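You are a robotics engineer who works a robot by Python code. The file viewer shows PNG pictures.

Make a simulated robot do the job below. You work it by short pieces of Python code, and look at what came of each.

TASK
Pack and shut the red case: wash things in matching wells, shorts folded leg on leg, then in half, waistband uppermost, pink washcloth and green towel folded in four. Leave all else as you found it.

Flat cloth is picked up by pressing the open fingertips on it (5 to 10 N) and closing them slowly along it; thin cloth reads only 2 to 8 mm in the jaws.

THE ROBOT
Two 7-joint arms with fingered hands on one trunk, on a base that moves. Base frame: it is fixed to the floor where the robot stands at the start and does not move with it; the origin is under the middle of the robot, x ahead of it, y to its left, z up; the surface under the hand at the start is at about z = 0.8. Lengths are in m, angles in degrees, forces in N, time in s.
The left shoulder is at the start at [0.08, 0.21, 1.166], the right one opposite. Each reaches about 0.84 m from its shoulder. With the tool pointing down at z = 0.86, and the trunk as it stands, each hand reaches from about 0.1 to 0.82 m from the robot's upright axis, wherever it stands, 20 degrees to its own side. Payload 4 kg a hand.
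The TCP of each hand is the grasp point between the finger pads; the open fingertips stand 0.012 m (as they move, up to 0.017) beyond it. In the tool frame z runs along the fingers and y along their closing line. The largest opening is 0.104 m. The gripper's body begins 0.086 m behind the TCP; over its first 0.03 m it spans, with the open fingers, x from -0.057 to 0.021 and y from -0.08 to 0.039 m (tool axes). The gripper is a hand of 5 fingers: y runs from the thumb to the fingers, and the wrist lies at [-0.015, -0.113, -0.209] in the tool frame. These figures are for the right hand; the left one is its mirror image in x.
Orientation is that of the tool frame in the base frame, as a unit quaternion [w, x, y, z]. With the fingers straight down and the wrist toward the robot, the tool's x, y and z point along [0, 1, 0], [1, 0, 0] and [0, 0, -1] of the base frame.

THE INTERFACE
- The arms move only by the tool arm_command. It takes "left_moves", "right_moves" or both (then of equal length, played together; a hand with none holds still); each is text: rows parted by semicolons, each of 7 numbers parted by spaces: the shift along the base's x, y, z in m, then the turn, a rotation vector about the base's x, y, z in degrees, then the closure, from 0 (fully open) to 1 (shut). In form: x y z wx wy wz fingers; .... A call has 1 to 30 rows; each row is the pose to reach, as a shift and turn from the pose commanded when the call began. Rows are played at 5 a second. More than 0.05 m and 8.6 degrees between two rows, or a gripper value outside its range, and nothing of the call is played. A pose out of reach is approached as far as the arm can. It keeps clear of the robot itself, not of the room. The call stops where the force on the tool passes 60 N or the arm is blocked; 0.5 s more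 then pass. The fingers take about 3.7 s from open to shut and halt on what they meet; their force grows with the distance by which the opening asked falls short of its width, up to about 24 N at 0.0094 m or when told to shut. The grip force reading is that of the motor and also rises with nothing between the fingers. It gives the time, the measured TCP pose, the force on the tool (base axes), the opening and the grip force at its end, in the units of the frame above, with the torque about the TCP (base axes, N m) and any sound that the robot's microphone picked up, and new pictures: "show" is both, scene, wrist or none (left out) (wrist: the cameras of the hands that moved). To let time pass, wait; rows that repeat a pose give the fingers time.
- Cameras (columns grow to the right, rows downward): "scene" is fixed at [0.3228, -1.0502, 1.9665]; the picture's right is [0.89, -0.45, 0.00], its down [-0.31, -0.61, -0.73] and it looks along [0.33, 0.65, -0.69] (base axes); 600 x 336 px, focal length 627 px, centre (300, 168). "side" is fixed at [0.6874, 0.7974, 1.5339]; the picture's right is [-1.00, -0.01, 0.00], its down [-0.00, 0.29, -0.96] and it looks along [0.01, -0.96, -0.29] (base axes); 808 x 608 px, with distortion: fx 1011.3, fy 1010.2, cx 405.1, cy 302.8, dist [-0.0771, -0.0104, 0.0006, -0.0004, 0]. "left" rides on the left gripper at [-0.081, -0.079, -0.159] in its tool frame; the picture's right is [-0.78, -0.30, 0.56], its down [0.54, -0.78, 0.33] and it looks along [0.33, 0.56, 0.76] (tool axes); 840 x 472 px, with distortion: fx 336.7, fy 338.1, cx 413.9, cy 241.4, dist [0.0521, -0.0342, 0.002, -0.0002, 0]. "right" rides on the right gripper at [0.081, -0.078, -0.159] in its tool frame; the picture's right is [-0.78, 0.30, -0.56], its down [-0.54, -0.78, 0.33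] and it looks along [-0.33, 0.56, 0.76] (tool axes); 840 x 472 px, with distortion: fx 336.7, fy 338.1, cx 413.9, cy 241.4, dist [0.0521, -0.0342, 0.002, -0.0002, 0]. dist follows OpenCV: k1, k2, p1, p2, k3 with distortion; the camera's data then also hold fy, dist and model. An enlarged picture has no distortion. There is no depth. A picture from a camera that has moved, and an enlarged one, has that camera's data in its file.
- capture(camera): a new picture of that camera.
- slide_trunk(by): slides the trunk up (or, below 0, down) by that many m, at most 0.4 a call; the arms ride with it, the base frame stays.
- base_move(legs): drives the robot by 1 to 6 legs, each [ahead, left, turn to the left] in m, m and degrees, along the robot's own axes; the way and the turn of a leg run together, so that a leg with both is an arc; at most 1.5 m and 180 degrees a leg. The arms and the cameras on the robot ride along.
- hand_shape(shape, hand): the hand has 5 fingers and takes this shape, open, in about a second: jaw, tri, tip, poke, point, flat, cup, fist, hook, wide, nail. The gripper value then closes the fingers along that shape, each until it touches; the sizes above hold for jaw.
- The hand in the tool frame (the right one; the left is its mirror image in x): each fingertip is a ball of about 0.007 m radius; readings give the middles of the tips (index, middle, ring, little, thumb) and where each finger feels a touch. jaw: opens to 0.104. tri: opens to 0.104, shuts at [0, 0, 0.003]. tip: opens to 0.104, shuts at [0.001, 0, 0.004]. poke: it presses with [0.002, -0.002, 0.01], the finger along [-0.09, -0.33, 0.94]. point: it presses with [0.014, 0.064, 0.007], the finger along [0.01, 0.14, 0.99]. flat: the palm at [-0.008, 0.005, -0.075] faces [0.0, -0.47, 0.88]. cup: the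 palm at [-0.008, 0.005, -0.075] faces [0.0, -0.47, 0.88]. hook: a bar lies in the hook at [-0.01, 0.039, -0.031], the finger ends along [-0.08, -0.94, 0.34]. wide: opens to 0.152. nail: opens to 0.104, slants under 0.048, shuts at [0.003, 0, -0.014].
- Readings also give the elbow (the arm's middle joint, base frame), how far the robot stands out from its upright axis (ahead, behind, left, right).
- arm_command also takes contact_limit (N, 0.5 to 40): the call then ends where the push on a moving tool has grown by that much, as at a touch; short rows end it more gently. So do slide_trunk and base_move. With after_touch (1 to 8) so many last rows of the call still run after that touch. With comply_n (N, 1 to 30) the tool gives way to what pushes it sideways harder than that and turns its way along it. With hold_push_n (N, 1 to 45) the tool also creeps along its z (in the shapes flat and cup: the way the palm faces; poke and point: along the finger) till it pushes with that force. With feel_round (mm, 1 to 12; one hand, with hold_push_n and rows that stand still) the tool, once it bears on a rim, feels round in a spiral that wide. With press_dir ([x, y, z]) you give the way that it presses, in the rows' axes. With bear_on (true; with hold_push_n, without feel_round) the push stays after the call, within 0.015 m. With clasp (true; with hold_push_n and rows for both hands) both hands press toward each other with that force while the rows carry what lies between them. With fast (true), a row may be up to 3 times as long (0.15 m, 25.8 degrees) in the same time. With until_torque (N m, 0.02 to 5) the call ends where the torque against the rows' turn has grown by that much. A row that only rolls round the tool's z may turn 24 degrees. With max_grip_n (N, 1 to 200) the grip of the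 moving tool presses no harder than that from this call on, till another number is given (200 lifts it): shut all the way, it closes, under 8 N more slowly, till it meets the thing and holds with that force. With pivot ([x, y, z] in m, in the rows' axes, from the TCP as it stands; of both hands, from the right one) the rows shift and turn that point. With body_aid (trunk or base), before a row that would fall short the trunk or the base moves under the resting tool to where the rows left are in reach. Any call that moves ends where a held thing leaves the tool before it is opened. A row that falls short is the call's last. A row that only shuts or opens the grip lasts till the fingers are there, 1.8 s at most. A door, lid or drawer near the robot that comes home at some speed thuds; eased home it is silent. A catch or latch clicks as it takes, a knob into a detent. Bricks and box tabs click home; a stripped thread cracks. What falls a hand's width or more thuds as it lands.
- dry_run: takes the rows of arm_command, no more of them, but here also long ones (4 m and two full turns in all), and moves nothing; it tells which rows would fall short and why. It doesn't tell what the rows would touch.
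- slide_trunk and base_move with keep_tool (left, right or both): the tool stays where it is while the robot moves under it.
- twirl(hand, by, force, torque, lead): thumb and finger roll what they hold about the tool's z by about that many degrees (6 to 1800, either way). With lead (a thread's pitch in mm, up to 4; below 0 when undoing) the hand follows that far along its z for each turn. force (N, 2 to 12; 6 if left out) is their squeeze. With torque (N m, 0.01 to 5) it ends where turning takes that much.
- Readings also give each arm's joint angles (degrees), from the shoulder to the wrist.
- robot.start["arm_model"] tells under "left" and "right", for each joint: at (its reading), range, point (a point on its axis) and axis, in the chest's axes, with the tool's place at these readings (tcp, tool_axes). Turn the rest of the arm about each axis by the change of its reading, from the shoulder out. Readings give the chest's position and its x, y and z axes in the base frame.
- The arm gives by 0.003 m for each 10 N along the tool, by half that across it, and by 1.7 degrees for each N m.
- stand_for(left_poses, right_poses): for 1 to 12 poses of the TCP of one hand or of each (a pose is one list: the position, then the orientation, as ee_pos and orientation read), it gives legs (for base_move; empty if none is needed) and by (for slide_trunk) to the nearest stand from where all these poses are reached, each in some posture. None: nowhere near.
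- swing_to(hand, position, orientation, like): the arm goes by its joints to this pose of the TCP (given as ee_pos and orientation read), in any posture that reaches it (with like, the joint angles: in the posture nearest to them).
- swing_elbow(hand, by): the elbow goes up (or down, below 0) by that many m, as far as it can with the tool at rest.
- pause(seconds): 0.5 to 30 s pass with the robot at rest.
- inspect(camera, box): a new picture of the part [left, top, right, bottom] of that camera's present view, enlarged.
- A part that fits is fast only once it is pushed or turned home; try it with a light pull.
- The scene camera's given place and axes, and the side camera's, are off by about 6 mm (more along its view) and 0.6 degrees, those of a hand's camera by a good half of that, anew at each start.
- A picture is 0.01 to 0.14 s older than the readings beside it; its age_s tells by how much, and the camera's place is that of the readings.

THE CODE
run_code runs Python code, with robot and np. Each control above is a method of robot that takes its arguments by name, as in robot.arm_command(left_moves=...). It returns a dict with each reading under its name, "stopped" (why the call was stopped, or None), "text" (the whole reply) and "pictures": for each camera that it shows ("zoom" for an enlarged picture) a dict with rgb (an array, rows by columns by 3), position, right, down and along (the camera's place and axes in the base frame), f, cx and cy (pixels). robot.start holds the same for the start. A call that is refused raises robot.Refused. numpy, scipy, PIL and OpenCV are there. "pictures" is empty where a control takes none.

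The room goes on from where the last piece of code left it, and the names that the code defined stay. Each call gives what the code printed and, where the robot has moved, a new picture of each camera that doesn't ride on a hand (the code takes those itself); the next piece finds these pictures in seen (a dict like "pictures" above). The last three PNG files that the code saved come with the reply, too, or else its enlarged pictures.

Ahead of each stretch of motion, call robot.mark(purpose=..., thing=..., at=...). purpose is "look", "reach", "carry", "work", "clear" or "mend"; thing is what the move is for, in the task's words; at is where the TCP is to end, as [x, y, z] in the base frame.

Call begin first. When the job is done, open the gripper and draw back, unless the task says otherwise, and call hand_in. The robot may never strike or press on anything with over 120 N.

Request:
begin()

```text
The code runs in /workdir/runs/start0.
clock: 0.0
left_ee_pos: [0.4938, -0.0097, 1.1926]
left_orientation: [-0.001, 0.707, 0.707, 0.0]
left_wrist_force: [0.0, 0.0, 0.0]
left_moment: [0.0, 0.0, 0.0]
left_finger_gap: 0.1036
left_finger_force: 0.0
left_shape: jaw
left_fingertips: [[-0.0061, 0.058, 0.0029], [0.0109, 0.059, 0.0045], [0.0284, 0.0598, -0.0006], [0.0429, 0.0574, -0.0188], [-0.0003, -0.0594, 0.0025]]
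left_joint angles: [9.8, 112.1, -63.9, 80.8, 71.7, -106.7, 66.0]
left_elbow: [0.354, 0.276, 1.27]
right_ee_pos: [0.3979, -0.44, 1.2565]
right_orientation: [-0.001, 0.707, 0.707, -0.001]
right_wrist_force: [0.0, 0.0, 0.0]
right_moment: [0.0, 0.0, 0.0]
right_finger_gap: 0.1036
right_finger_force: 0.1
right_shape: jaw
right_fingertips: [[0.0062, 0.0579, 0.0029], [-0.0105, 0.0581, 0.0042], [-0.0278, 0.0589, -0.0003], [-0.043, 0.057, -0.0194], [0.0002, -0.0588, 0.0017]]
right_joint angles: [79.5, 102.9, -33.5, 79.3, 90.4, -110.5, 6.1]
right_elbow: [0.123, -0.503, 1.217]
trunk travel left (down, up): [-0.541, 0.299]
robot x, y, heading: [-0.0013, -0.0014, -0.3]
stands out: [0.57, 0.27, 0.34, 0.56]
chest position: [0.0028, -0.0015, 1.1657]
chest axes: [[1.0, 0.0, -0.0024], [0.0, 1.0, 0.0013], [0.0024, -0.0013, 1.0]]
at 0 s; pictures: scene, side
```

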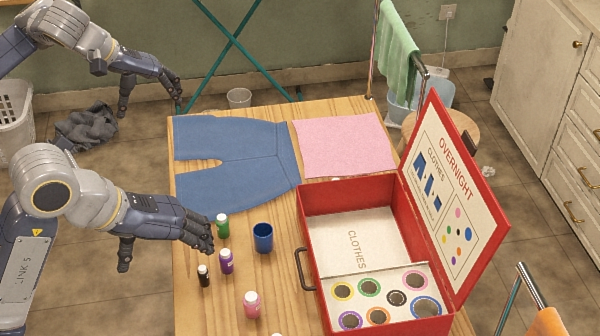

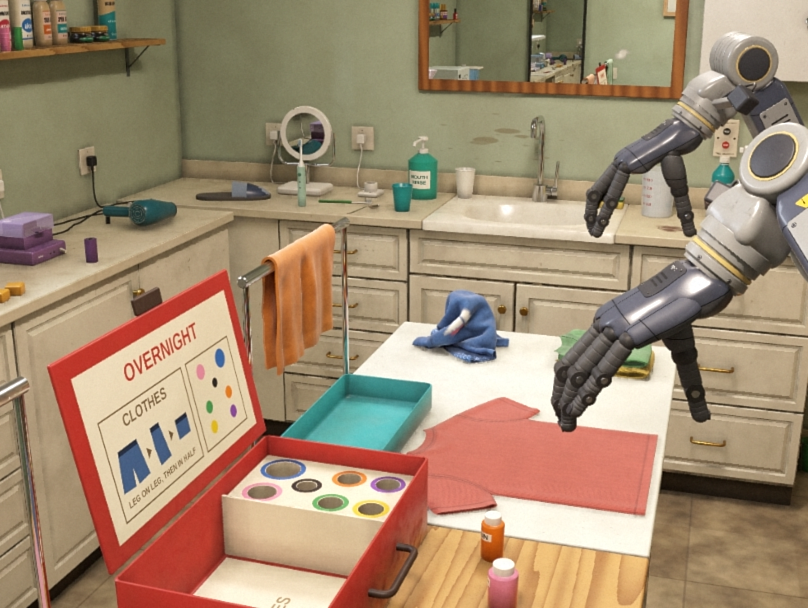

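```python
import numpy as np, cv2
from PIL import Image
print(robot.start.keys())
for k,v in robot.start.items():
    if k not in('pictures','text'): print(k, v)
for k,v in robot.start['pictures'].items():
    print(k,{a:b for a,b in v.items() if a!='rgb'})
robot.inspect(camera='scene',box=[150,80,420,231])
robot.inspect(camera='scene',box=[170,190,430,336])
robot.inspect(camera='scene',box=[340,0,540,200])
```

```text
dict_keys(['stopped', 'text', 'clock', 'left_ee_pos', 'left_orientation', 'left_wrist_force', 'left_moment', 'left_finger_gap', 'left_finger_force', 'left_shape', 'left_fingertips', 'left_joint angles', 'left_elbow', 'right_ee_pos', 'right_orientation', 'right_wrist_force', 'right_moment', 'right_finger_gap', 'right_finger_force', 'right_shape', 'right_fingertips', 'right_joint angles', 'right_elbow', 'trunk travel left (down, up)', 'robot x, y, heading', 'stands out', 'chest position', 'chest axes', 'pictures', 'arm_model'])
stopped None
clock 0.0
left_ee_pos [0.4938, -0.0097, 1.1926]
left_orientation [-0.001, 0.707, 0.707, 0.0]
left_wrist_force [0.0, 0.0, 0.0]
left_moment [0.0, 0.0, 0.0]
left_finger_gap 0.1036
left_finger_force 0.0
left_shape jaw
left_fingertips [[-0.0061, 0.058, 0.0029], [0.0109, 0.059, 0.0045], [0.0284, 0.0598, -0.0006], [0.0429, 0.0574, -0.0188], [-0.0003, -0.0594, 0.0025]]
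left_joint angles [9.8, 112.1, -63.9, 80.8, 71.7, -106.7, 66.0]
left_elbow [0.354, 0.276, 1.27]
right_ee_pos [0.3979, -0.44, 1.2565]
right_orientation [-0.001, 0.707, 0.707, -0.001]
right_wrist_force [0.0, 0.0, 0.0]
right_moment [0.0, 0.0, 0.0]
right_finger_gap 0.1036
right_finger_force 0.1
right_shape jaw
right_fingertips [[0.0062, 0.0579, 0.0029], [-0.0105, 0.0581, 0.0042], [-0.0278, 0.0589, -0.0003], [-0.043, 0.057, -0.0194], [0.0002, -0.0588, 0.0017]]
right_joint angles [79.5, 102.9, -33.5, 79.3, 90.4, -110.5, 6.1]
right_elbow [0.123, -0.503, 1.217]
trunk travel left (down, up) [-0.541, 0.299]
robot x, y, heading [-0.0013, -0.0014, -0.3]
stands out [0.57, 0.27, 0.34, 0.56]
chest position [0.0028, -0.0015, 1.1657]
chest axes [[1.0, 0.0, -0.0024], [0.0, 1.0, 0.0013], [0.0024, -0.0013, 1.0]]
arm_model {'left': {'at': [9.82, 112.06, -63.91, 80.76, 71.71, -106.65, 66.05], 'range': [[-107.0, 107.0], [-66.0, 124.0], [-147.0, 147.0], [2.0, 147.0], [-164.0, 164.0], [-115.0, 115.0], [-172.0, 172.0]], 'point': [[0.077, 0.2116, 0.07], [0.0772, 0.2115, 0.0], [0.1593, 0.2258, 0.034], [0.3511, 0.2773, 0.1051], [0.3461, 0.1873, 0.1435], [0.3739, 0.0087, 0.2382], [0.4162, 0.0086, 0.1824]], 'axis': [[-0.0024, 0.0013, 1.0], [0.1705, -0.9854, 0.0017], [-0.9123, -0.1585, -0.3775], [0.4093, -0.377, -0.8309], [-0.136, 0.8753, -0.4641], [-0.7282, -0.4059, -0.5522], [-0.6046, 0.001, 0.7965]], 'slides': [False, False, False, False, False, False, False], 'tcp': [0.4881, -0.0065, 0.0293], 'tool_axes': [[0.0007, 1.0, -0.0008], [1.0, -0.0007, 0.0035], [0.0035, -0.0008, -1.0]]}, 'right': {'at': [79.53, 102.9, -33.49, 79.25, 90.39, -110.46, 6.06], 'range': [[-107.0, 107.0], [-66.0, 124.0], [-147.0, 147.0], [2.0, 147.0], [-164.0, 164.0], [-115.0, 115.0], [-172.0, 172.0]], 'point': [[0.077, -0.2084,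 0.0706], [0.0772, -0.2085, 0.0006], [0.0931, -0.2947, 0.0208], [0.12, -0.5016, 0.0518], [0.1694, -0.472, 0.1312], [0.2777, -0.4515, 0.3028], [0.32, -0.4516, 0.2471]], 'axis': [[0.0024, -0.0013, -1.0], [-0.9833, -0.1817, -0.0021], [0.1766, -0.9582, 0.225], [-0.8438, -0.0297, 0.5358], [0.5308, 0.1008, 0.8415], [0.0848, -0.9942, 0.0657], [0.6045, -0.0011, -0.7966]], 'slides': [False, False, False, False, False, False, False], 'tcp': [0.3919, -0.4368, 0.094], 'tool_axes': [[-0.0007, 1.0, -0.0019], [1.0, 0.0007, 0.0033], [0.0033, -0.0019, -1.0]]}}
scene {'position': array([ 0.3228, -1.0502,  1.9665]), 'right': array([ 0.8922, -0.4515,  0.    ]), 'down': array([-0.3096, -0.6117, -0.728 ]), 'along': array([ 0.3287,  0.6495, -0.6856]), 'f': 627.0, 'cx': 300.0, 'cy': 168.0, 'age_s': 0.087}
right {'position': array([ 0.3199, -0.3589,  1.4157]), 'right': array([ 0.2973, -0.7768,  0.555 ]), 'down': array([-0.7772, -0.5346, -0.3318]), 'along': array([ 0.5545, -0.3327, -0.7628]), 'f': 336.7, 'cx': 413.9, 'cy': 241.4, 'fy': 338.1, 'dist': array([ 0.0521, -0.0342,  0.002 , -0.0002,  0.    ]), 'model': 'radial', 'age_s': 0.039}
left {'position': array([ 0.4138, -0.0912,  1.3505]), 'right': array([-0.2978, -0.7744, -0.5583]), 'down': array([-0.7769,  0.5364, -0.3297]), 'along': array([ 0.5548,  0.3356, -0.7613]), 'f': 336.7, 'cx': 413.9, 'cy': 241.4, 'fy': 338.1, 'dist': array([ 0.0521, -0.0342,  0.002 , -0.0002,  0.    ]), 'model': 'radial', 'age_s': 0.03}
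side {'position': array([0.6874, 0.7974, 1.5339]), 'right': array([-0.9999, -0.0102,  0.    ]), 'down': array([-0.003 ,  0.2934, -0.956 ]), 'along': array([ 0.0097, -0.9559, -0.2934]), 'f': 1011.3, 'cx': 405.1, 'cy': 302.8, 'fy': 1010.2, 'dist': array([-0.0771, -0.0104,  0.0006, -0.0004,  0.    ]), 'model': 'radial', 'age_s': 0.077}
at 0 s; pictures: 002_zoom.png, 003_zoom.png, 004_zoom.png
```

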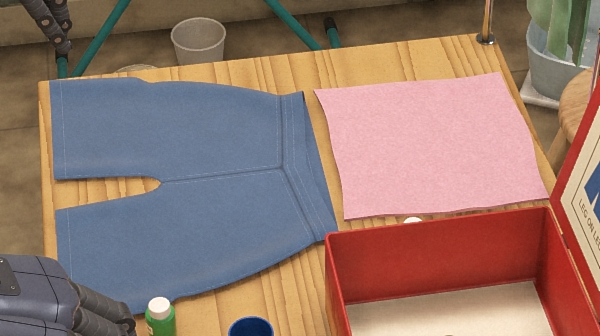

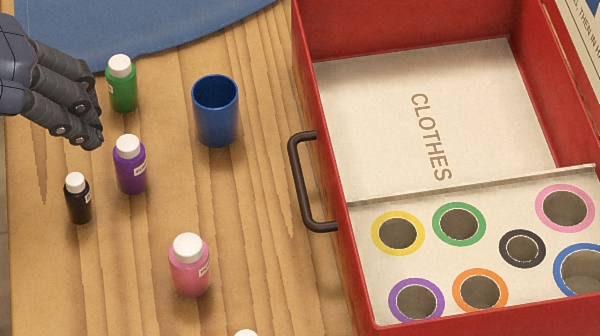

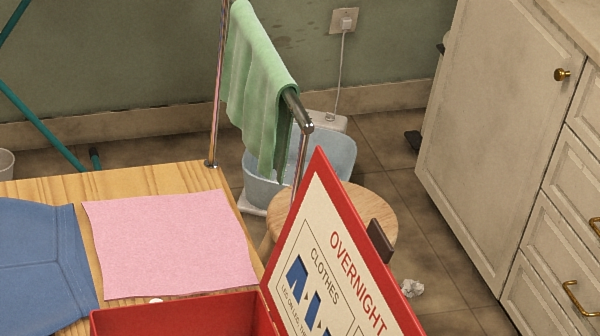

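```python
def save(p,name):
    Image.fromarray(np.asarray(p['rgb']).astype(np.uint8)).save(name)
P0={}
for c in ['left','right']:
    r=robot.capture(camera=c); P0[c]=r['pictures'][c]; save(P0[c],f'{c}0.png')
r=robot.inspect(camera='side',box=[30,260,330,590]); save(r['pictures']['zoom'],'z.png')
```

```text
at 0 s; pictures: left0.png, right0.png, z.png
```

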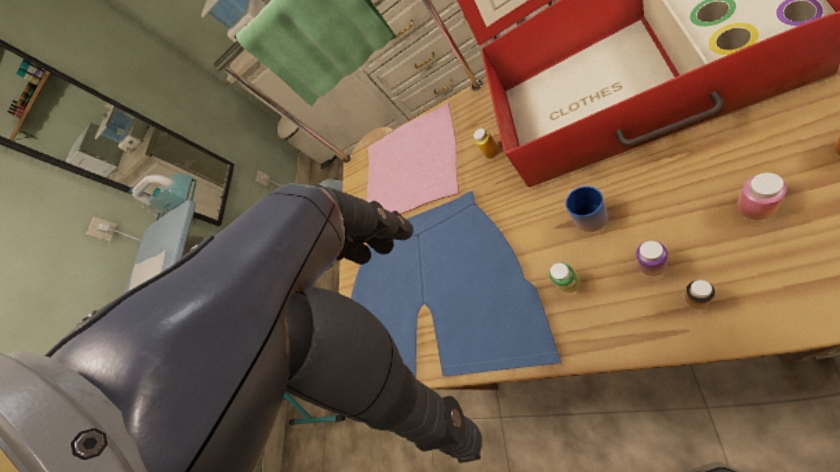

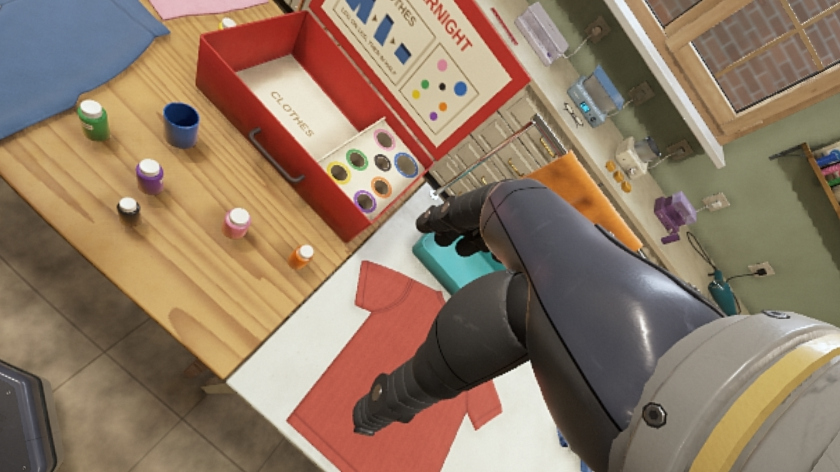

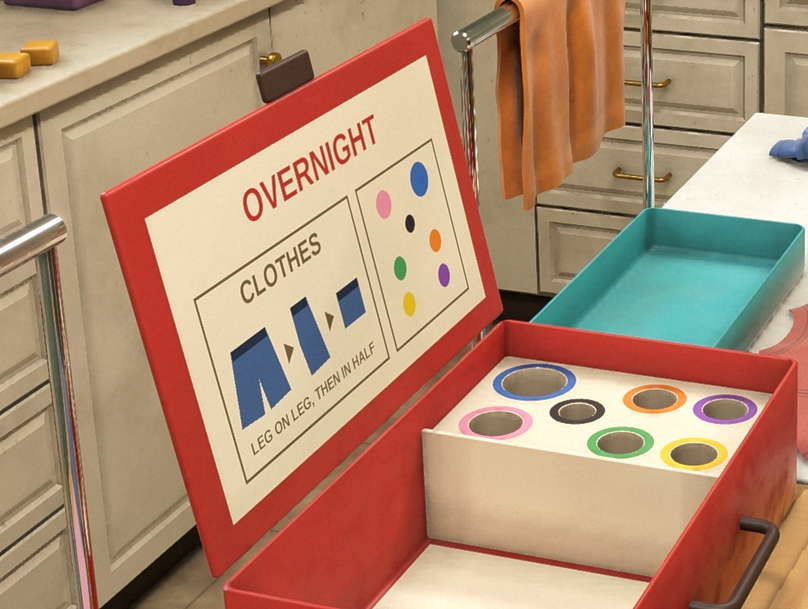

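```python
from scipy.spatial.transform import Rotation as Rot
from scipy.optimize import least_squares
def camR(p): return np.array([p['right'],p['down'],p['along']],float)
def Kof(p): return np.array([[p['f'],0,p['cx']],[0,p.get('fy',p['f']) or p['f'],p['cy']],[0,0,1]],float)
def Dof(p):
    d=p.get('dist',None)
    return np.zeros(5) if d is None else np.array(d,float)
def ray(p,u,v):
    x=cv2.undistortPoints(np.array([[[u,v]]],float),Kof(p),Dof(p))[0,0]
    d=camR(p).T@np.array([x[0],x[1],1.0]); return np.array(p['position'],float),d/np.linalg.norm(d)
def onz(p,u,v,z):
    o,d=ray(p,u,v); return o+d*(z-o[2])/d[2]
def proj(p,X):
    X=np.atleast_2d(np.array(X,float)); Xc=(X-np.array(p['position']))@camR(p).T
    x=Xc[:,0]/Xc[:,2]; y=Xc[:,1]/Xc[:,2]; k1,k2,p1,p2,k3=Dof(p); r2=x*x+y*y
    s=1+k1*r2+k2*r2*r2+k3*r2**3
    xd=x*s+2*p1*x*y+p2*(r2+2*x*x); yd=y*s+p1*(r2+2*y*y)+2*p2*x*y
    K=Kof(p); uv=np.c_[K[0,0]*xd+K[0,2],K[1,1]*yd+K[1,2]]
    uv[(Xc[:,2]<=0)|(r2>3.0)]=-1e4
    return uv
def tri(obs):
    A=np.zeros((3,3));b=np.zeros(3);rs=[]
    for p,u,v in obs:
        o,d=ray(p,u,v);M=np.eye(3)-np.outer(d,d);A+=M;b+=M@o;rs.append((o,M))
    X=np.linalg.solve(A,b); return X,[round(float(np.linalg.norm(M@(X-o))),4) for o,M in rs]
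def ortho(p,z,xr,yr,res=0.001,grid=0.05):
    # up = +x, left = +y
    xs=np.arange(xr[1],xr[0],-res); ys=np.arange(yr[1],yr[0],-res)
    Y,X=np.meshgrid(ys,xs); uv=proj(p,np.c_[X.ravel(),Y.ravel(),np.full(X.size,z)])
    im=cv2.remap(np.asarray(p['rgb']).astype(np.uint8),uv[:,0].reshape(X.shape).astype(np.float32),uv[:,1].reshape(X.shape).astype(np.float32),cv2.INTER_CUBIC)
    im=np.ascontiguousarray(im)
    if grid:
        ov=im.copy()
        for x in np.arange(np.ceil(xr[0]/grid)*grid,xr[1],grid):
            r=int(round((xr[1]-x)/res)); cv2.line(ov,(0,r),(im.shape[1],r),(255,255,255),1); cv2.putText(im,f'{x:.2f}',(2,r-2),0,0.4,(255,255,0),1); cv2.putText(ov,f'{x:.2f}',(2,r-2),0,0.4,(255,255,0),1)
        for y in np.arange(np.ceil(yr[0]/grid)*grid,yr[1],grid):
            c=int(round((yr[1]-y)/res)); cv2.line(ov,(c,0),(c,im.shape[0]),(255,255,255),1); cv2.putText(im,f'{y:.2f}',(c+2,12),0,0.4,(255,255,0),1); cv2.putText(ov,f'{y:.2f}',(c+2,12),0,0.4,(255,255,0),1)
        im=cv2.addWeighted(im,0.72,ov,0.28,0)
    return im
def sv(im,name): Image.fromarray(im).save(name)
P0['scene']=robot.capture(camera='scene')['pictures']['scene']; P0['side']=robot.capture(camera='side')['pictures']['side']
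L,Rr,S,D=P0['left'],P0['right'],P0['scene'],P0['side']
np.set_printoptions(precision=4,suppress=True,linewidth=160)
print('green cap',tri([(L,560,272),(Rr,91,107),(S,222,217)]))
print('purple cap',tri([(L,652,250),(Rr,148,167),(S,225.5,252)]))
print('black cap',tri([(L,701,289),(Rr,128,205),(S,203,268)]))
print('pink cap',tri([(L,767,184),(Rr,238,216),(S,251.5,296),(D,504,564)]))
print('orange cap',tri([(Rr,306,251),(D,493,515)]))
print('yellow cap',tri([(L,479,134),(Rr,228,22),(S,336,178.5)]))
print('cup',tri([(L,584,200),(Rr,180,115),(S,263,230)]))
print('shorts corner',tri([(L,472,192),(Rr,170,32)]))
print('shorts crotch',tri([(L,425,304),(S,222,162)]))
print('cloth corner',tri([(L,458,193),(S,305,178.5)]))
sv(ortho(L,0.8,(0.25,1.05),(-0.5,0.6)),'o1.png');sv(ortho(S,0.8,(0.25,1.05),(-0.5,0.6)),'o2.png');sv(ortho(Rr,0.8,(0.25,1.05),(-0.7,0.4)),'o3.png')
```

```text
green cap (array([ 0.6009, -0.0644,  0.8517]), [0.0136, 0.0032, 0.0121])
purple cap (array([ 0.5666, -0.1703,  0.8563]), [0.0121, 0.0037, 0.0128])
black cap (array([ 0.5056, -0.1845,  0.8504]), [0.0133, 0.0021, 0.0137])
pink cap (array([ 0.573 , -0.3043,  0.8546]), [0.0126, 0.0051, 0.0115, 0.0026])
orange cap (array([ 0.579 , -0.4184,  0.86  ]), [0.0025, 0.0025])
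yellow cap (array([ 0.9129, -0.0752,  0.8491]), [0.0095, 0.0028, 0.0093])
cup (array([ 0.6736, -0.1457,  0.8516]), [0.01, 0.005, 0.0099])
shorts corner (array([ 0.8398, -0.0074,  0.8001]), [0.0053, 0.0053])
shorts crotch (array([0.7015, 0.1957, 0.7709]), [0.0101, 0.0101])
cloth corner (array([0.8791, 0.0268, 0.7772]), [0.0072, 0.0072])
at 0 s; pictures: o1.png, o2.png, o3.png
```

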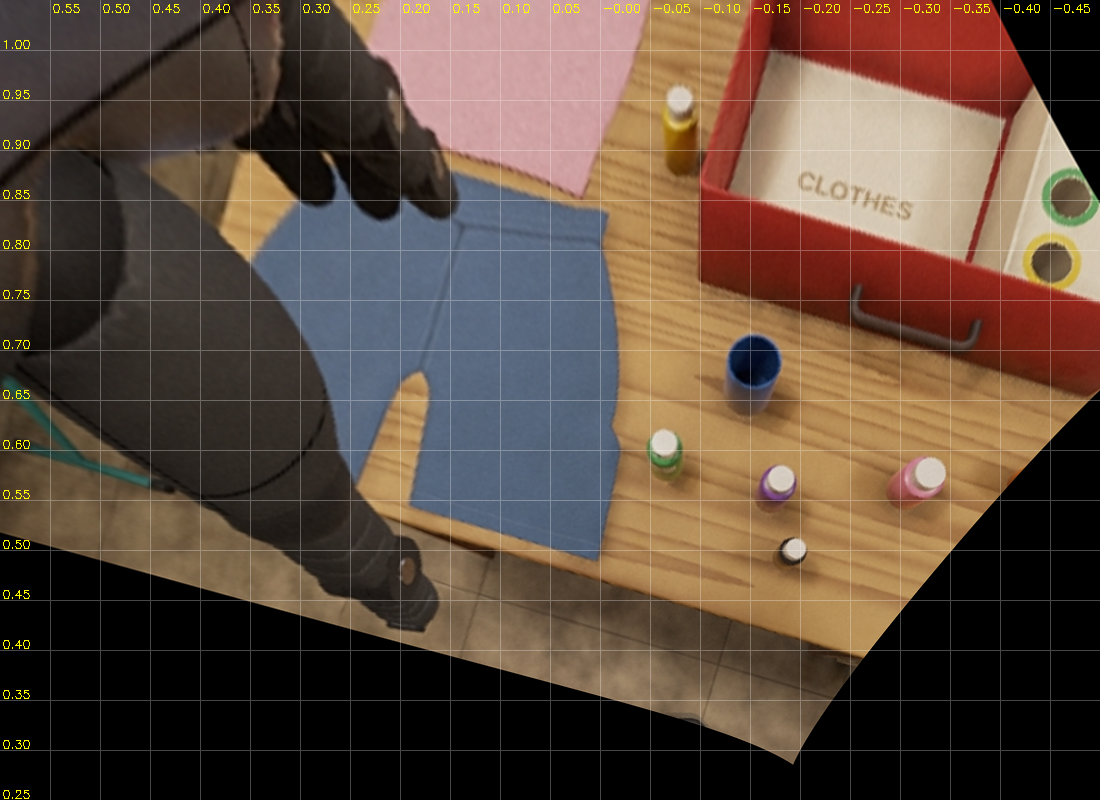

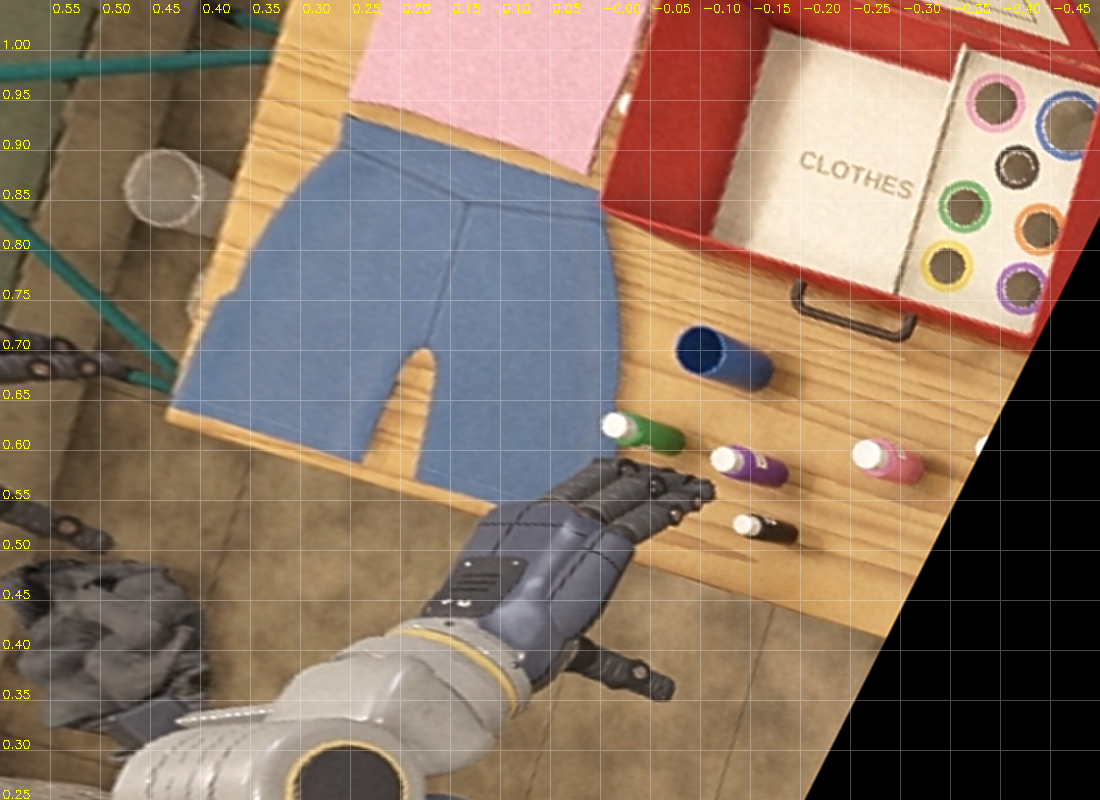

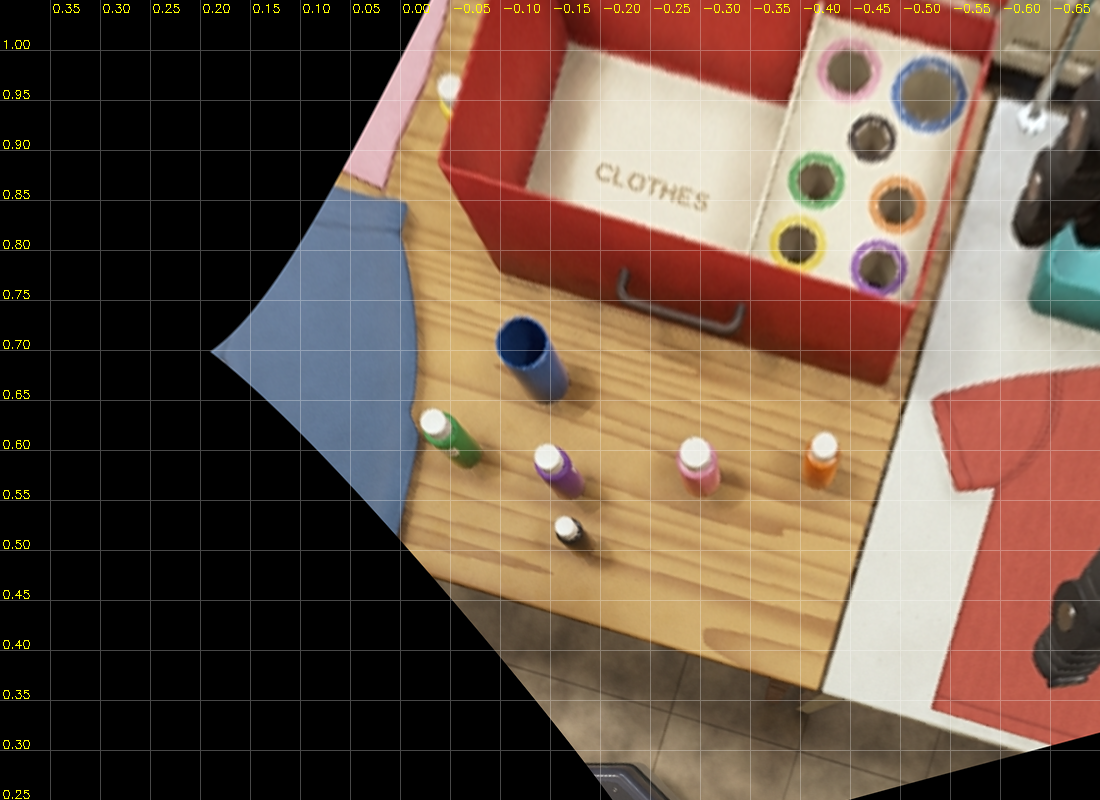

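```python
def zoom(cam,box):
    r=robot.inspect(camera=cam,box=[int(b) for b in box]); return r['pictures']['zoom']
Z={}
Z['L1']=zoom('left',[500,120,840,311]); Z['L2']=zoom('left',[560,0,840,157]); Z['L3']=zoom('left',[330,60,610,217])
for k in ['L1','L2','L3']:
    print(k,{a:b for a,b in Z[k].items() if a!='rgb'},Z[k]['rgb'].shape)
```

```text
L1 {'position': array([ 0.4138, -0.0912,  1.3505]), 'right': array([-0.2978, -0.7744, -0.5583]), 'down': array([-0.7769,  0.5364, -0.3297]), 'along': array([ 0.5548,  0.3356, -0.7613]), 'f': 810.3, 'cx': -205.7, 'cy': 304.1, 'age_s': 0.03} (475, 840, 3)
L2 {'position': array([ 0.4138, -0.0912,  1.3505]), 'right': array([-0.2978, -0.7744, -0.5583]), 'down': array([-0.7769,  0.5364, -0.3297]), 'along': array([ 0.5548,  0.3356, -0.7613]), 'f': 847.7, 'cx': -361.8, 'cy': 683.1, 'age_s': 0.03} (475, 840, 3)
L3 {'position': array([ 0.4138, -0.0912,  1.3505]), 'right': array([-0.2978, -0.7744, -0.5583]), 'down': array([-0.7769,  0.5364, -0.3297]), 'along': array([ 0.5548,  0.3356, -0.7613]), 'f': 1020.3, 'cx': 253.4, 'cy': 544.9, 'age_s': 0.03} (475, 840, 3)
at 0 s; pictures: 010_zoom.png, 011_zoom.png, 012_zoom.png
```

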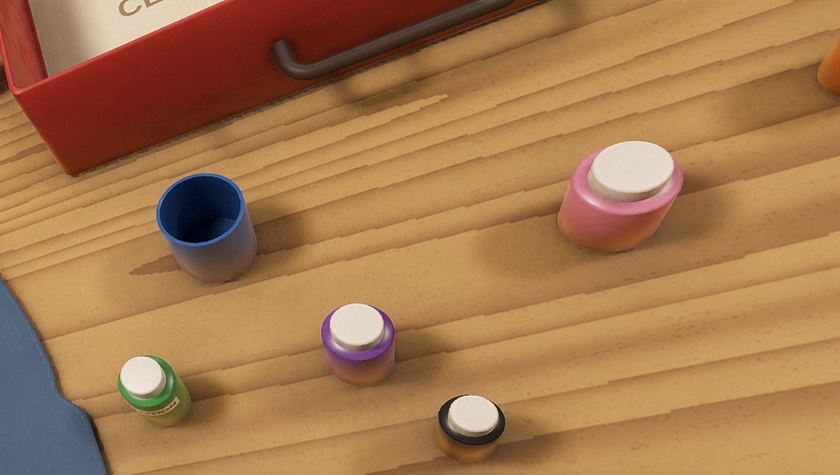

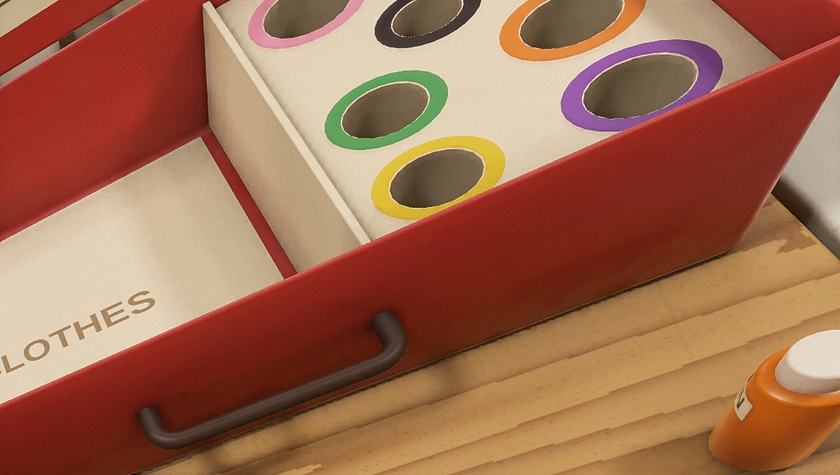

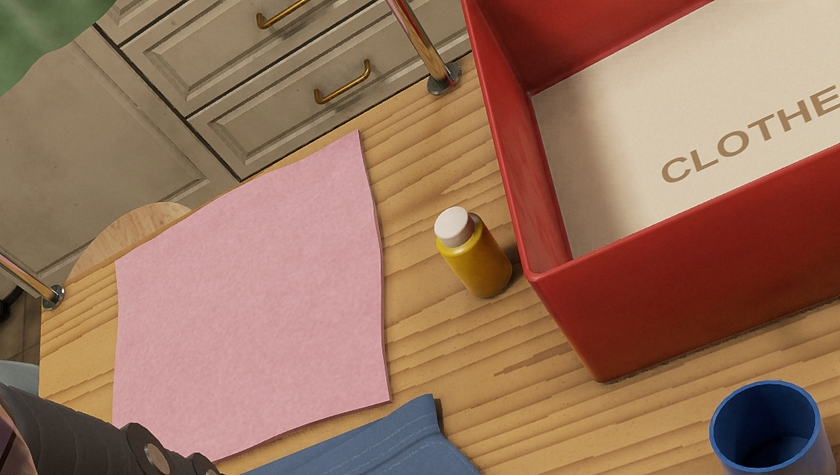

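```python
Z['R1']=zoom('right',[60,90,360,280]); Z['R2']=zoom('right',[150,0,480,250]); Z['R3']=zoom('right',[310,110,450,225])
```

```text
at 0 s; pictures: 013_zoom.png, 014_zoom.png, 015_zoom.png
```

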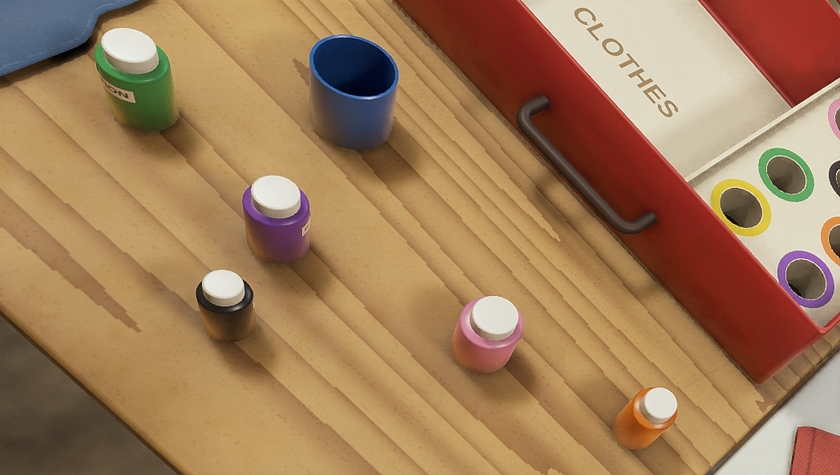

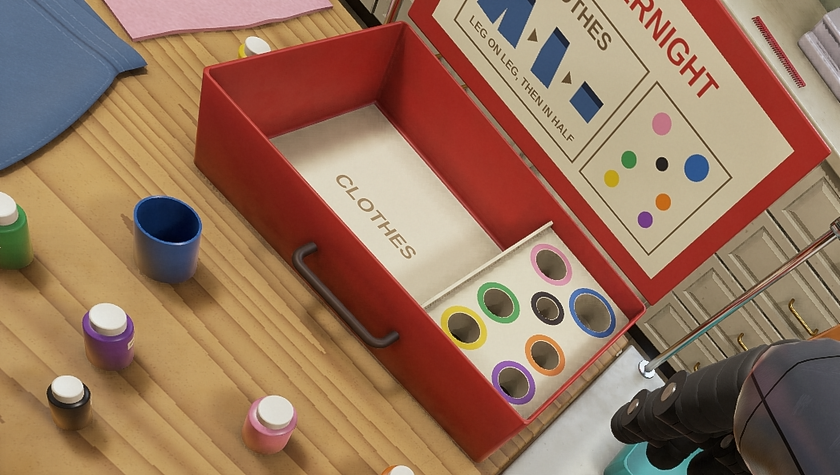

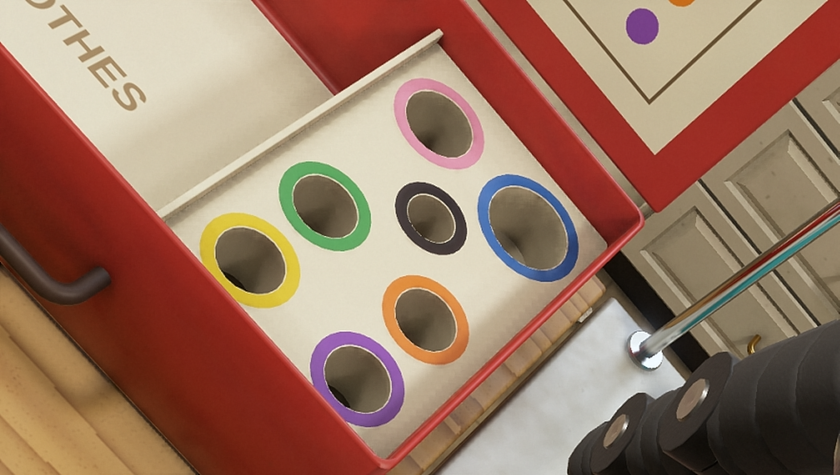

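```python
Z['S1']=zoom('scene',[170,205,330,336]); Z['S2']=zoom('scene',[310,255,470,336]); Z['S3']=zoom('scene',[270,90,440,210])
```

```text
at 0 s; pictures: 016_zoom.png, 017_zoom.png, 018_zoom.png
```

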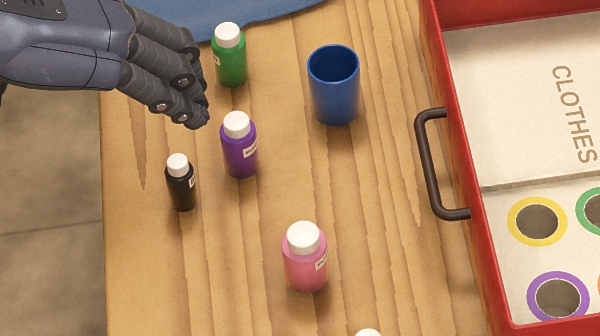

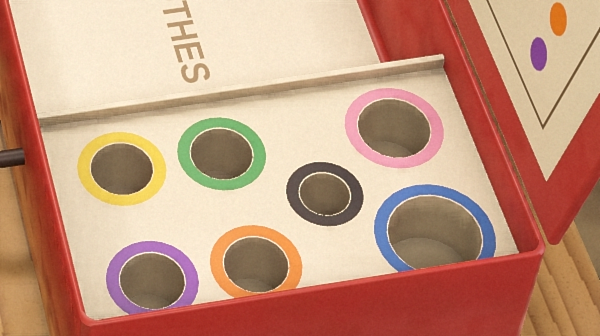

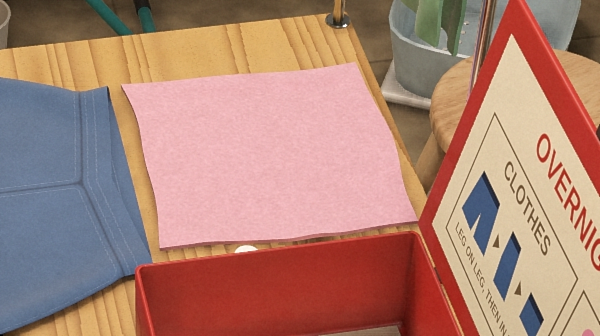

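```python
Z['D1']=zoom('side',[210,420,450,600]); Z['D2']=zoom('side',[420,470,680,608]); Z['D3']=zoom('side',[520,150,760,450])
```

```text
at 0 s; pictures: 019_zoom.png, 020_zoom.png, 021_zoom.png
```

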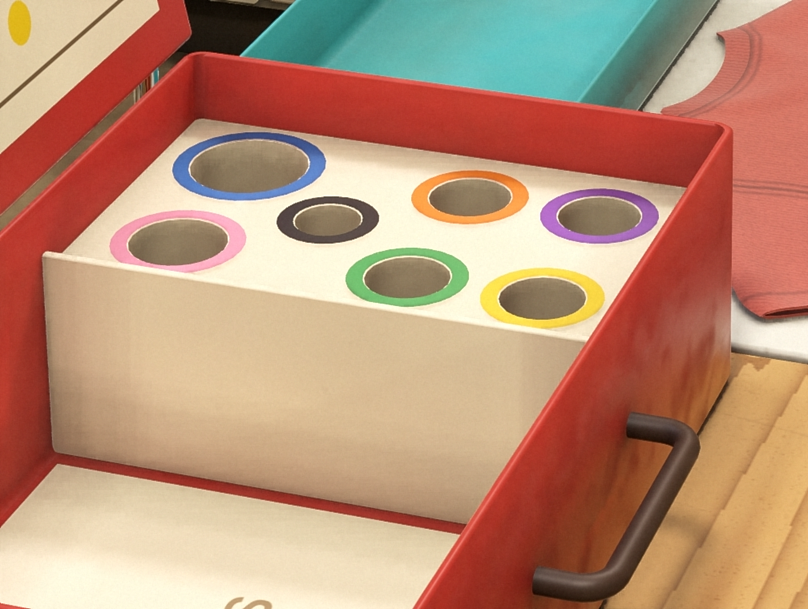

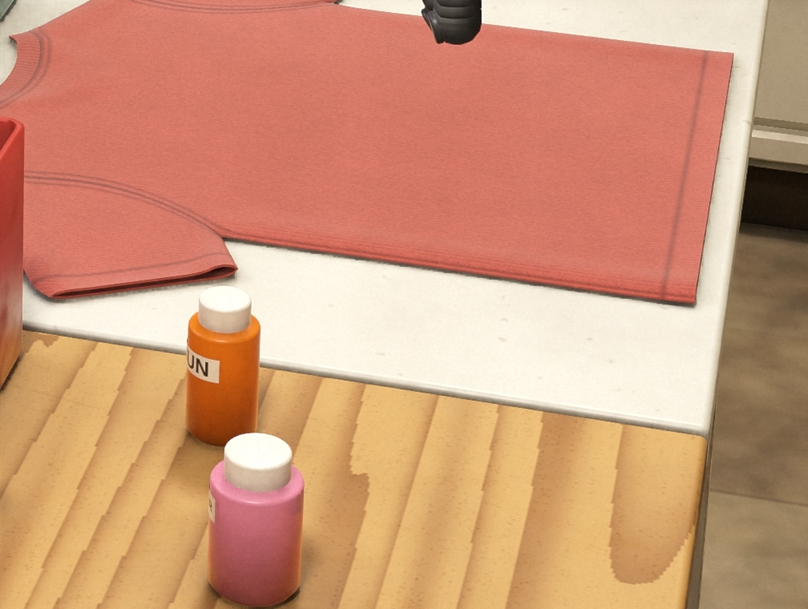

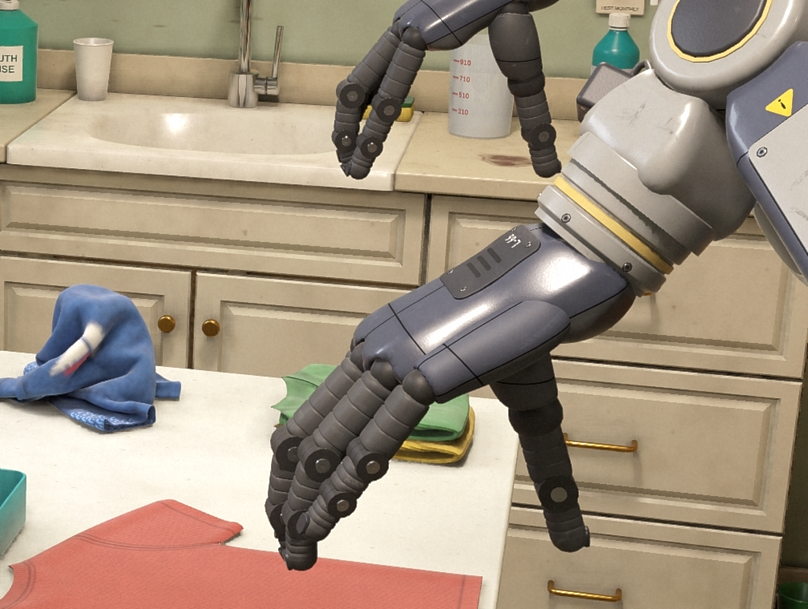

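```python
OBS={
'c_green':[('L1',143,376),('R1',128,45.5),('S1',227,31)],
'c_purple':[('L1',357,325),('R1',275.5,192),('S1',236.5,120)],
'c_black':[('L1',473,413),('R1',223,286),('S1',177,161)],
'c_pink':[('L1',633,167),('R1',494,314),('S1',303,233.5),('D2',258,447)],
'c_orange':[('R1',659,404),('D2',225,297)],
'c_yellow':[('L3',452,222),('R2',257,45)],
'c_blue':[('L1',201,210),('R1',354,67),('S1',333.5,64)],
'w_yellow':[('L2',438,178),('R3',250,260),('S2',121.5,168.5),('D1',542,298)],
'w_green':[('L2',386,110),('R3',325,206),('S2',222,154),('D1',407.5,277)],
'w_purple':[('L2',641,86),('R3',357.5,379),('S2',152,281),('D1',599.5,216)],
'w_orange':[('R3',426,320),('S2',256,264.5),('D1',470,197)],
'w_black':[('R3',431,218),('S2',325,194),('D1',328,220)],
'w_pink':[('R3',439,124),('S2',394,128),('D1',178,241)],
'w_blue':[('R3',528,228),('S2',435,232),('D1',249,166)],
'div_far':[('L2',208,4),('R3',439,33),('S2',442,57),('D1',47,254)],
'rim_fl':[('L3',532,276),('R2',206,69),('S3',138,267)],
'rim_br':[('R3',642,220),('S2',542,250),('D1',195,54)],
'rim_fr':[('R3',384,468),('S2',86,324),('D1',728,125)],
'rim_bl':[('R2',401,23),('S3',415,233)],
'sheet_bl':[('L3',531,96),('R2',375,103)],
't_pink_nr':[('L3',389,401),('R2',133,39),('S3',160,247)],
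't_pink_fr':[('L3',358,130),('R2',331,6),('S3',417,221)],
't_pink_fl':[('L3',115,260),('S3',356,63)],
'post_l':[('L3',53,297),('S3',338,21)],
'shorts_wr':[('L3',433,394),('R2',146,64)],
}
def camname(k): return {'L':'left','R':'right','S':'scene','D':'side'}[k[0]]
CAL={c:np.zeros(6) for c in ['left','right','scene','side']}
def corr(p,c,cal=None):
    e=(cal or CAL)[c]; R=camR(p)  # rows: right, down, along ; errors given in camera axes
    R2=Rot.from_rotvec(e[3:]).as_matrix().T@R
    q=dict(p); q['position']=np.array(p['position'])+R.T@e[:3]; q['right'],q['down'],q['along']=R2; return q
KNOWN={}
def BA(OBS,verbose=True,extra=None):
    names=list(OBS); cams=list(CAL)
    X0=[tri([(corr(Z[k],camname(k)),u,v) for k,u,v in OBS[n]])[0] if len(OBS[n])>1 else KNOWN[n][0] for n in names]
    x0=np.r_[np.concatenate([CAL[c] for c in cams]),np.ravel(X0)]
    def f(x):
        cal={c:x[6*i:6*i+6] for i,c in enumerate(cams)}; X=x[24:].reshape(-1,3); r=[]
        cc={}
        for n,Xi in zip(names,X):
            for k,u,v in OBS[n]:
                if k not in cc: cc[k]=corr(Z[k],camname(k),cal)
                p=cc[k]; d=np.linalg.norm(Xi-p['position'])
                sig=np.hypot(1.0,0.0005*p['f']/d)*(1 if n[0] in 'cw' else 2)
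                r+=list((proj(p,Xi)[0]-[u,v])/sig)
            if n in KNOWN: r+=list((Xi-KNOWN[n][0])/KNOWN[n][1])
        for c in cams:
            s=(0.0035,0.0035,0.0035,0.0035,0.0035,0.0035) if c in('left','right') else (0.005,0.005,0.009,0.007,0.007,0.007)
            r+=list(cal[c]/np.array(s))
        for pre,s in (('w_',0.0003),('rim_',0.001),('t_',0.001)):
            zz=np.array([Xi[2] for n,Xi in zip(names,X) if n.startswith(pre)])
            if len(zz): r+=list((zz-zz.mean())/s)
        if extra: r+=list(extra(dict(zip(names,X))))
        return np.array(r)
    s=least_squares(f,x0,loss='soft_l1',f_scale=2.0)
    for i,c in enumerate(cams): CAL[c]=s.x[6*i:6*i+6].copy()
    PT=dict(zip(names,s.x[24:].reshape(-1,3)))
    if verbose:
        print('cost',s.cost)
        for c in cams: print(c,CAL[c][:3]*1000,np.degrees(CAL[c][3:]))
        for n in names: print(n,PT[n],[ (k,round(float(np.linalg.norm(proj(corr(Z[k],camname(k)),PT[n])[0]-[u,v])),1)) for k,u,v in OBS[n]])
    return PT
PT=BA(OBS)
def tipsW(st,h):
    q=st[h+'_orientation']; R=Rot.from_quat([q[1],q[2],q[3],q[0]]); return np.array(st[h+'_ee_pos'])+R.apply(np.array(st[h+'_fingertips']))
def draw(p,pts,name,r=3,col=(255,0,0)):
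    im=np.ascontiguousarray(np.asarray(p['rgb']).astype(np.uint8)).copy()
    for X in pts:
        u,v=proj(p,X)[0]; d=np.dot(np.array(X)-p['position'],p['along'])
        if abs(u)<5000:
            cv2.circle(im,(int(round(u)),int(round(v))),int(r if r>=1 else max(1,round(r*p['f']/d))),col,1)
    sv(im,name)
T0=np.r_[tipsW(robot.start,'left'),tipsW(robot.start,'right')]
draw(corr(Z['D3'],'side'),T0,'a.png',0.007)
Z['S4']=zoom('scene',[100,60,220,127]); draw(corr(Z['S4'],'scene'),T0,'b.png',0.007)
Z['S5']=zoom('scene',[105,210,225,277]); draw(corr(Z['S5'],'scene'),T0,'c.png',0.007)
```

```text
cost 13.11460508290314
left [-1.2525 -6.1782  6.9088] [ 0.0819 -0.0177  0.0196]
right [ 0.5947  2.6665 -3.8531] [ 0.0542  0.0034 -0.1253]
scene [-4.1747  2.1955  1.55  ] [ 0.0254 -0.5554  0.0029]
side [ 2.3617 -0.6162 -2.0044] [ 0.0846  0.2803 -0.1977]
c_green [ 0.5911 -0.0681  0.8659] [('L1', 0.6), ('R1', 0.4), ('S1', 0.3)]
c_purple [ 0.5604 -0.17    0.8655] [('L1', 0.8), ('R1', 0.5), ('S1', 0.4)]
c_black [ 0.5003 -0.184   0.8582] [('L1', 0.8), ('R1', 1.2), ('S1', 1.0)]
c_pink [ 0.5665 -0.3023  0.8619] [('L1', 0.1), ('R1', 0.6), ('S1', 0.7), ('D2', 0.3)]
c_orange [ 0.5706 -0.4193  0.865 ] [('R1', 0.6), ('D2', 0.6)]
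c_yellow [ 0.8907 -0.0822  0.8668] [('L3', 0.1), ('R2', 0.1)]
c_blue [ 0.6629 -0.1471  0.8638] [('L1', 0.5), ('R1', 0.5), ('S1', 0.5)]
w_yellow [ 0.7349 -0.3939  0.8862] [('L2', 0.5), ('R3', 0.5), ('S2', 0.5), ('D1', 0.7)]
w_green [ 0.7895 -0.41    0.8862] [('L2', 0.1), ('R3', 0.3), ('S2', 0.5), ('D1', 0.4)]
w_purple [ 0.7141 -0.4637  0.8862] [('L2', 0.3), ('R3', 0.5), ('S2', 0.4), ('D1', 0.7)]
w_orange [ 0.7686 -0.48    0.8862] [('R3', 0.3), ('S2', 0.1), ('D1', 0.3)]
w_black [ 0.826  -0.4583  0.8862] [('R3', 0.4), ('S2', 0.3), ('D1', 0.3)]
w_pink [ 0.8849 -0.4383  0.8862] [('R3', 0.4), ('S2', 0.5), ('D1', 0.8)]
w_blue [ 0.8647 -0.5066  0.8863] [('R3', 1.1), ('S2', 1.7), ('D1', 0.4)]
div_far [ 0.9336 -0.413   0.893 ] [('L2', 0.6), ('R3', 0.6), ('S2', 0.2), ('D1', 1.2)]
rim_fl [ 0.7769 -0.1002  0.9165] [('L3', 1.2), ('R2', 0.8), ('S3', 1.9)]
rim_br [ 0.8933 -0.555   0.9161] [('R3', 1.0), ('S2', 0.8), ('D1', 0.2)]
rim_fr [ 0.6604 -0.487   0.9162] [('R3', 0.8), ('S2', 0.3), ('D1', 1.0)]
rim_bl [ 1.0065 -0.1682  0.9159] [('R2', 2.3), ('S3', 1.7)]
sheet_bl [ 1.0036 -0.1708  0.8026] [('L3', 0.5), ('R2', 0.7)]
t_pink_nr [0.8552 0.0161 0.8036] [('L3', 1.1), ('R2', 1.6), ('S3', 1.2)]
t_pink_fr [ 1.092  -0.0617  0.8036] [('L3', 0.5), ('R2', 0.5), ('S3', 0.2)]
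t_pink_fl [1.1685 0.1747 0.8037] [('L3', 0.8), ('S3', 0.7)]
post_l [1.1911 0.2497 0.8015] [('L3', 0.6), ('S3', 0.7)]
shorts_wr [ 0.8348 -0.0117  0.8083] [('L3', 0.1), ('R2', 0.1)]
at 0 s; pictures: a.png, b.png, c.png
```

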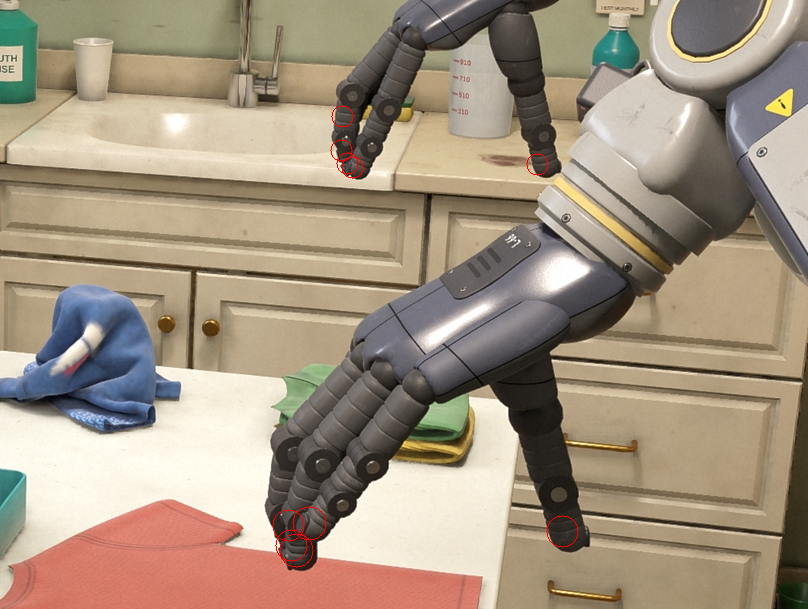

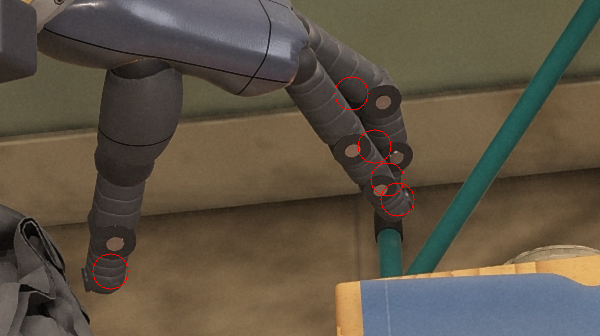

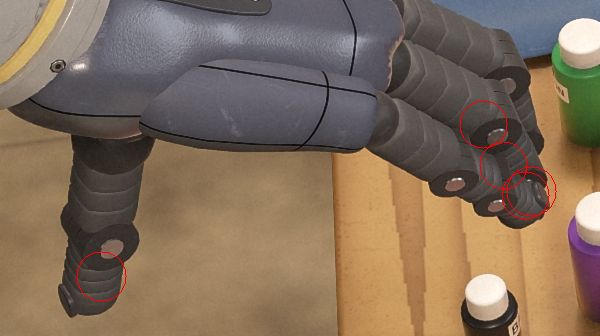

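```python
Z['L4']=zoom('left',[190,0,500,175]); Z['S6']=zoom('scene',[330,0,480,130]); Z['D4']=zoom('side',[530,310,680,400])
```

```text
at 0 s; pictures: 024_zoom.png, 025_zoom.png, 026_zoom.png
```

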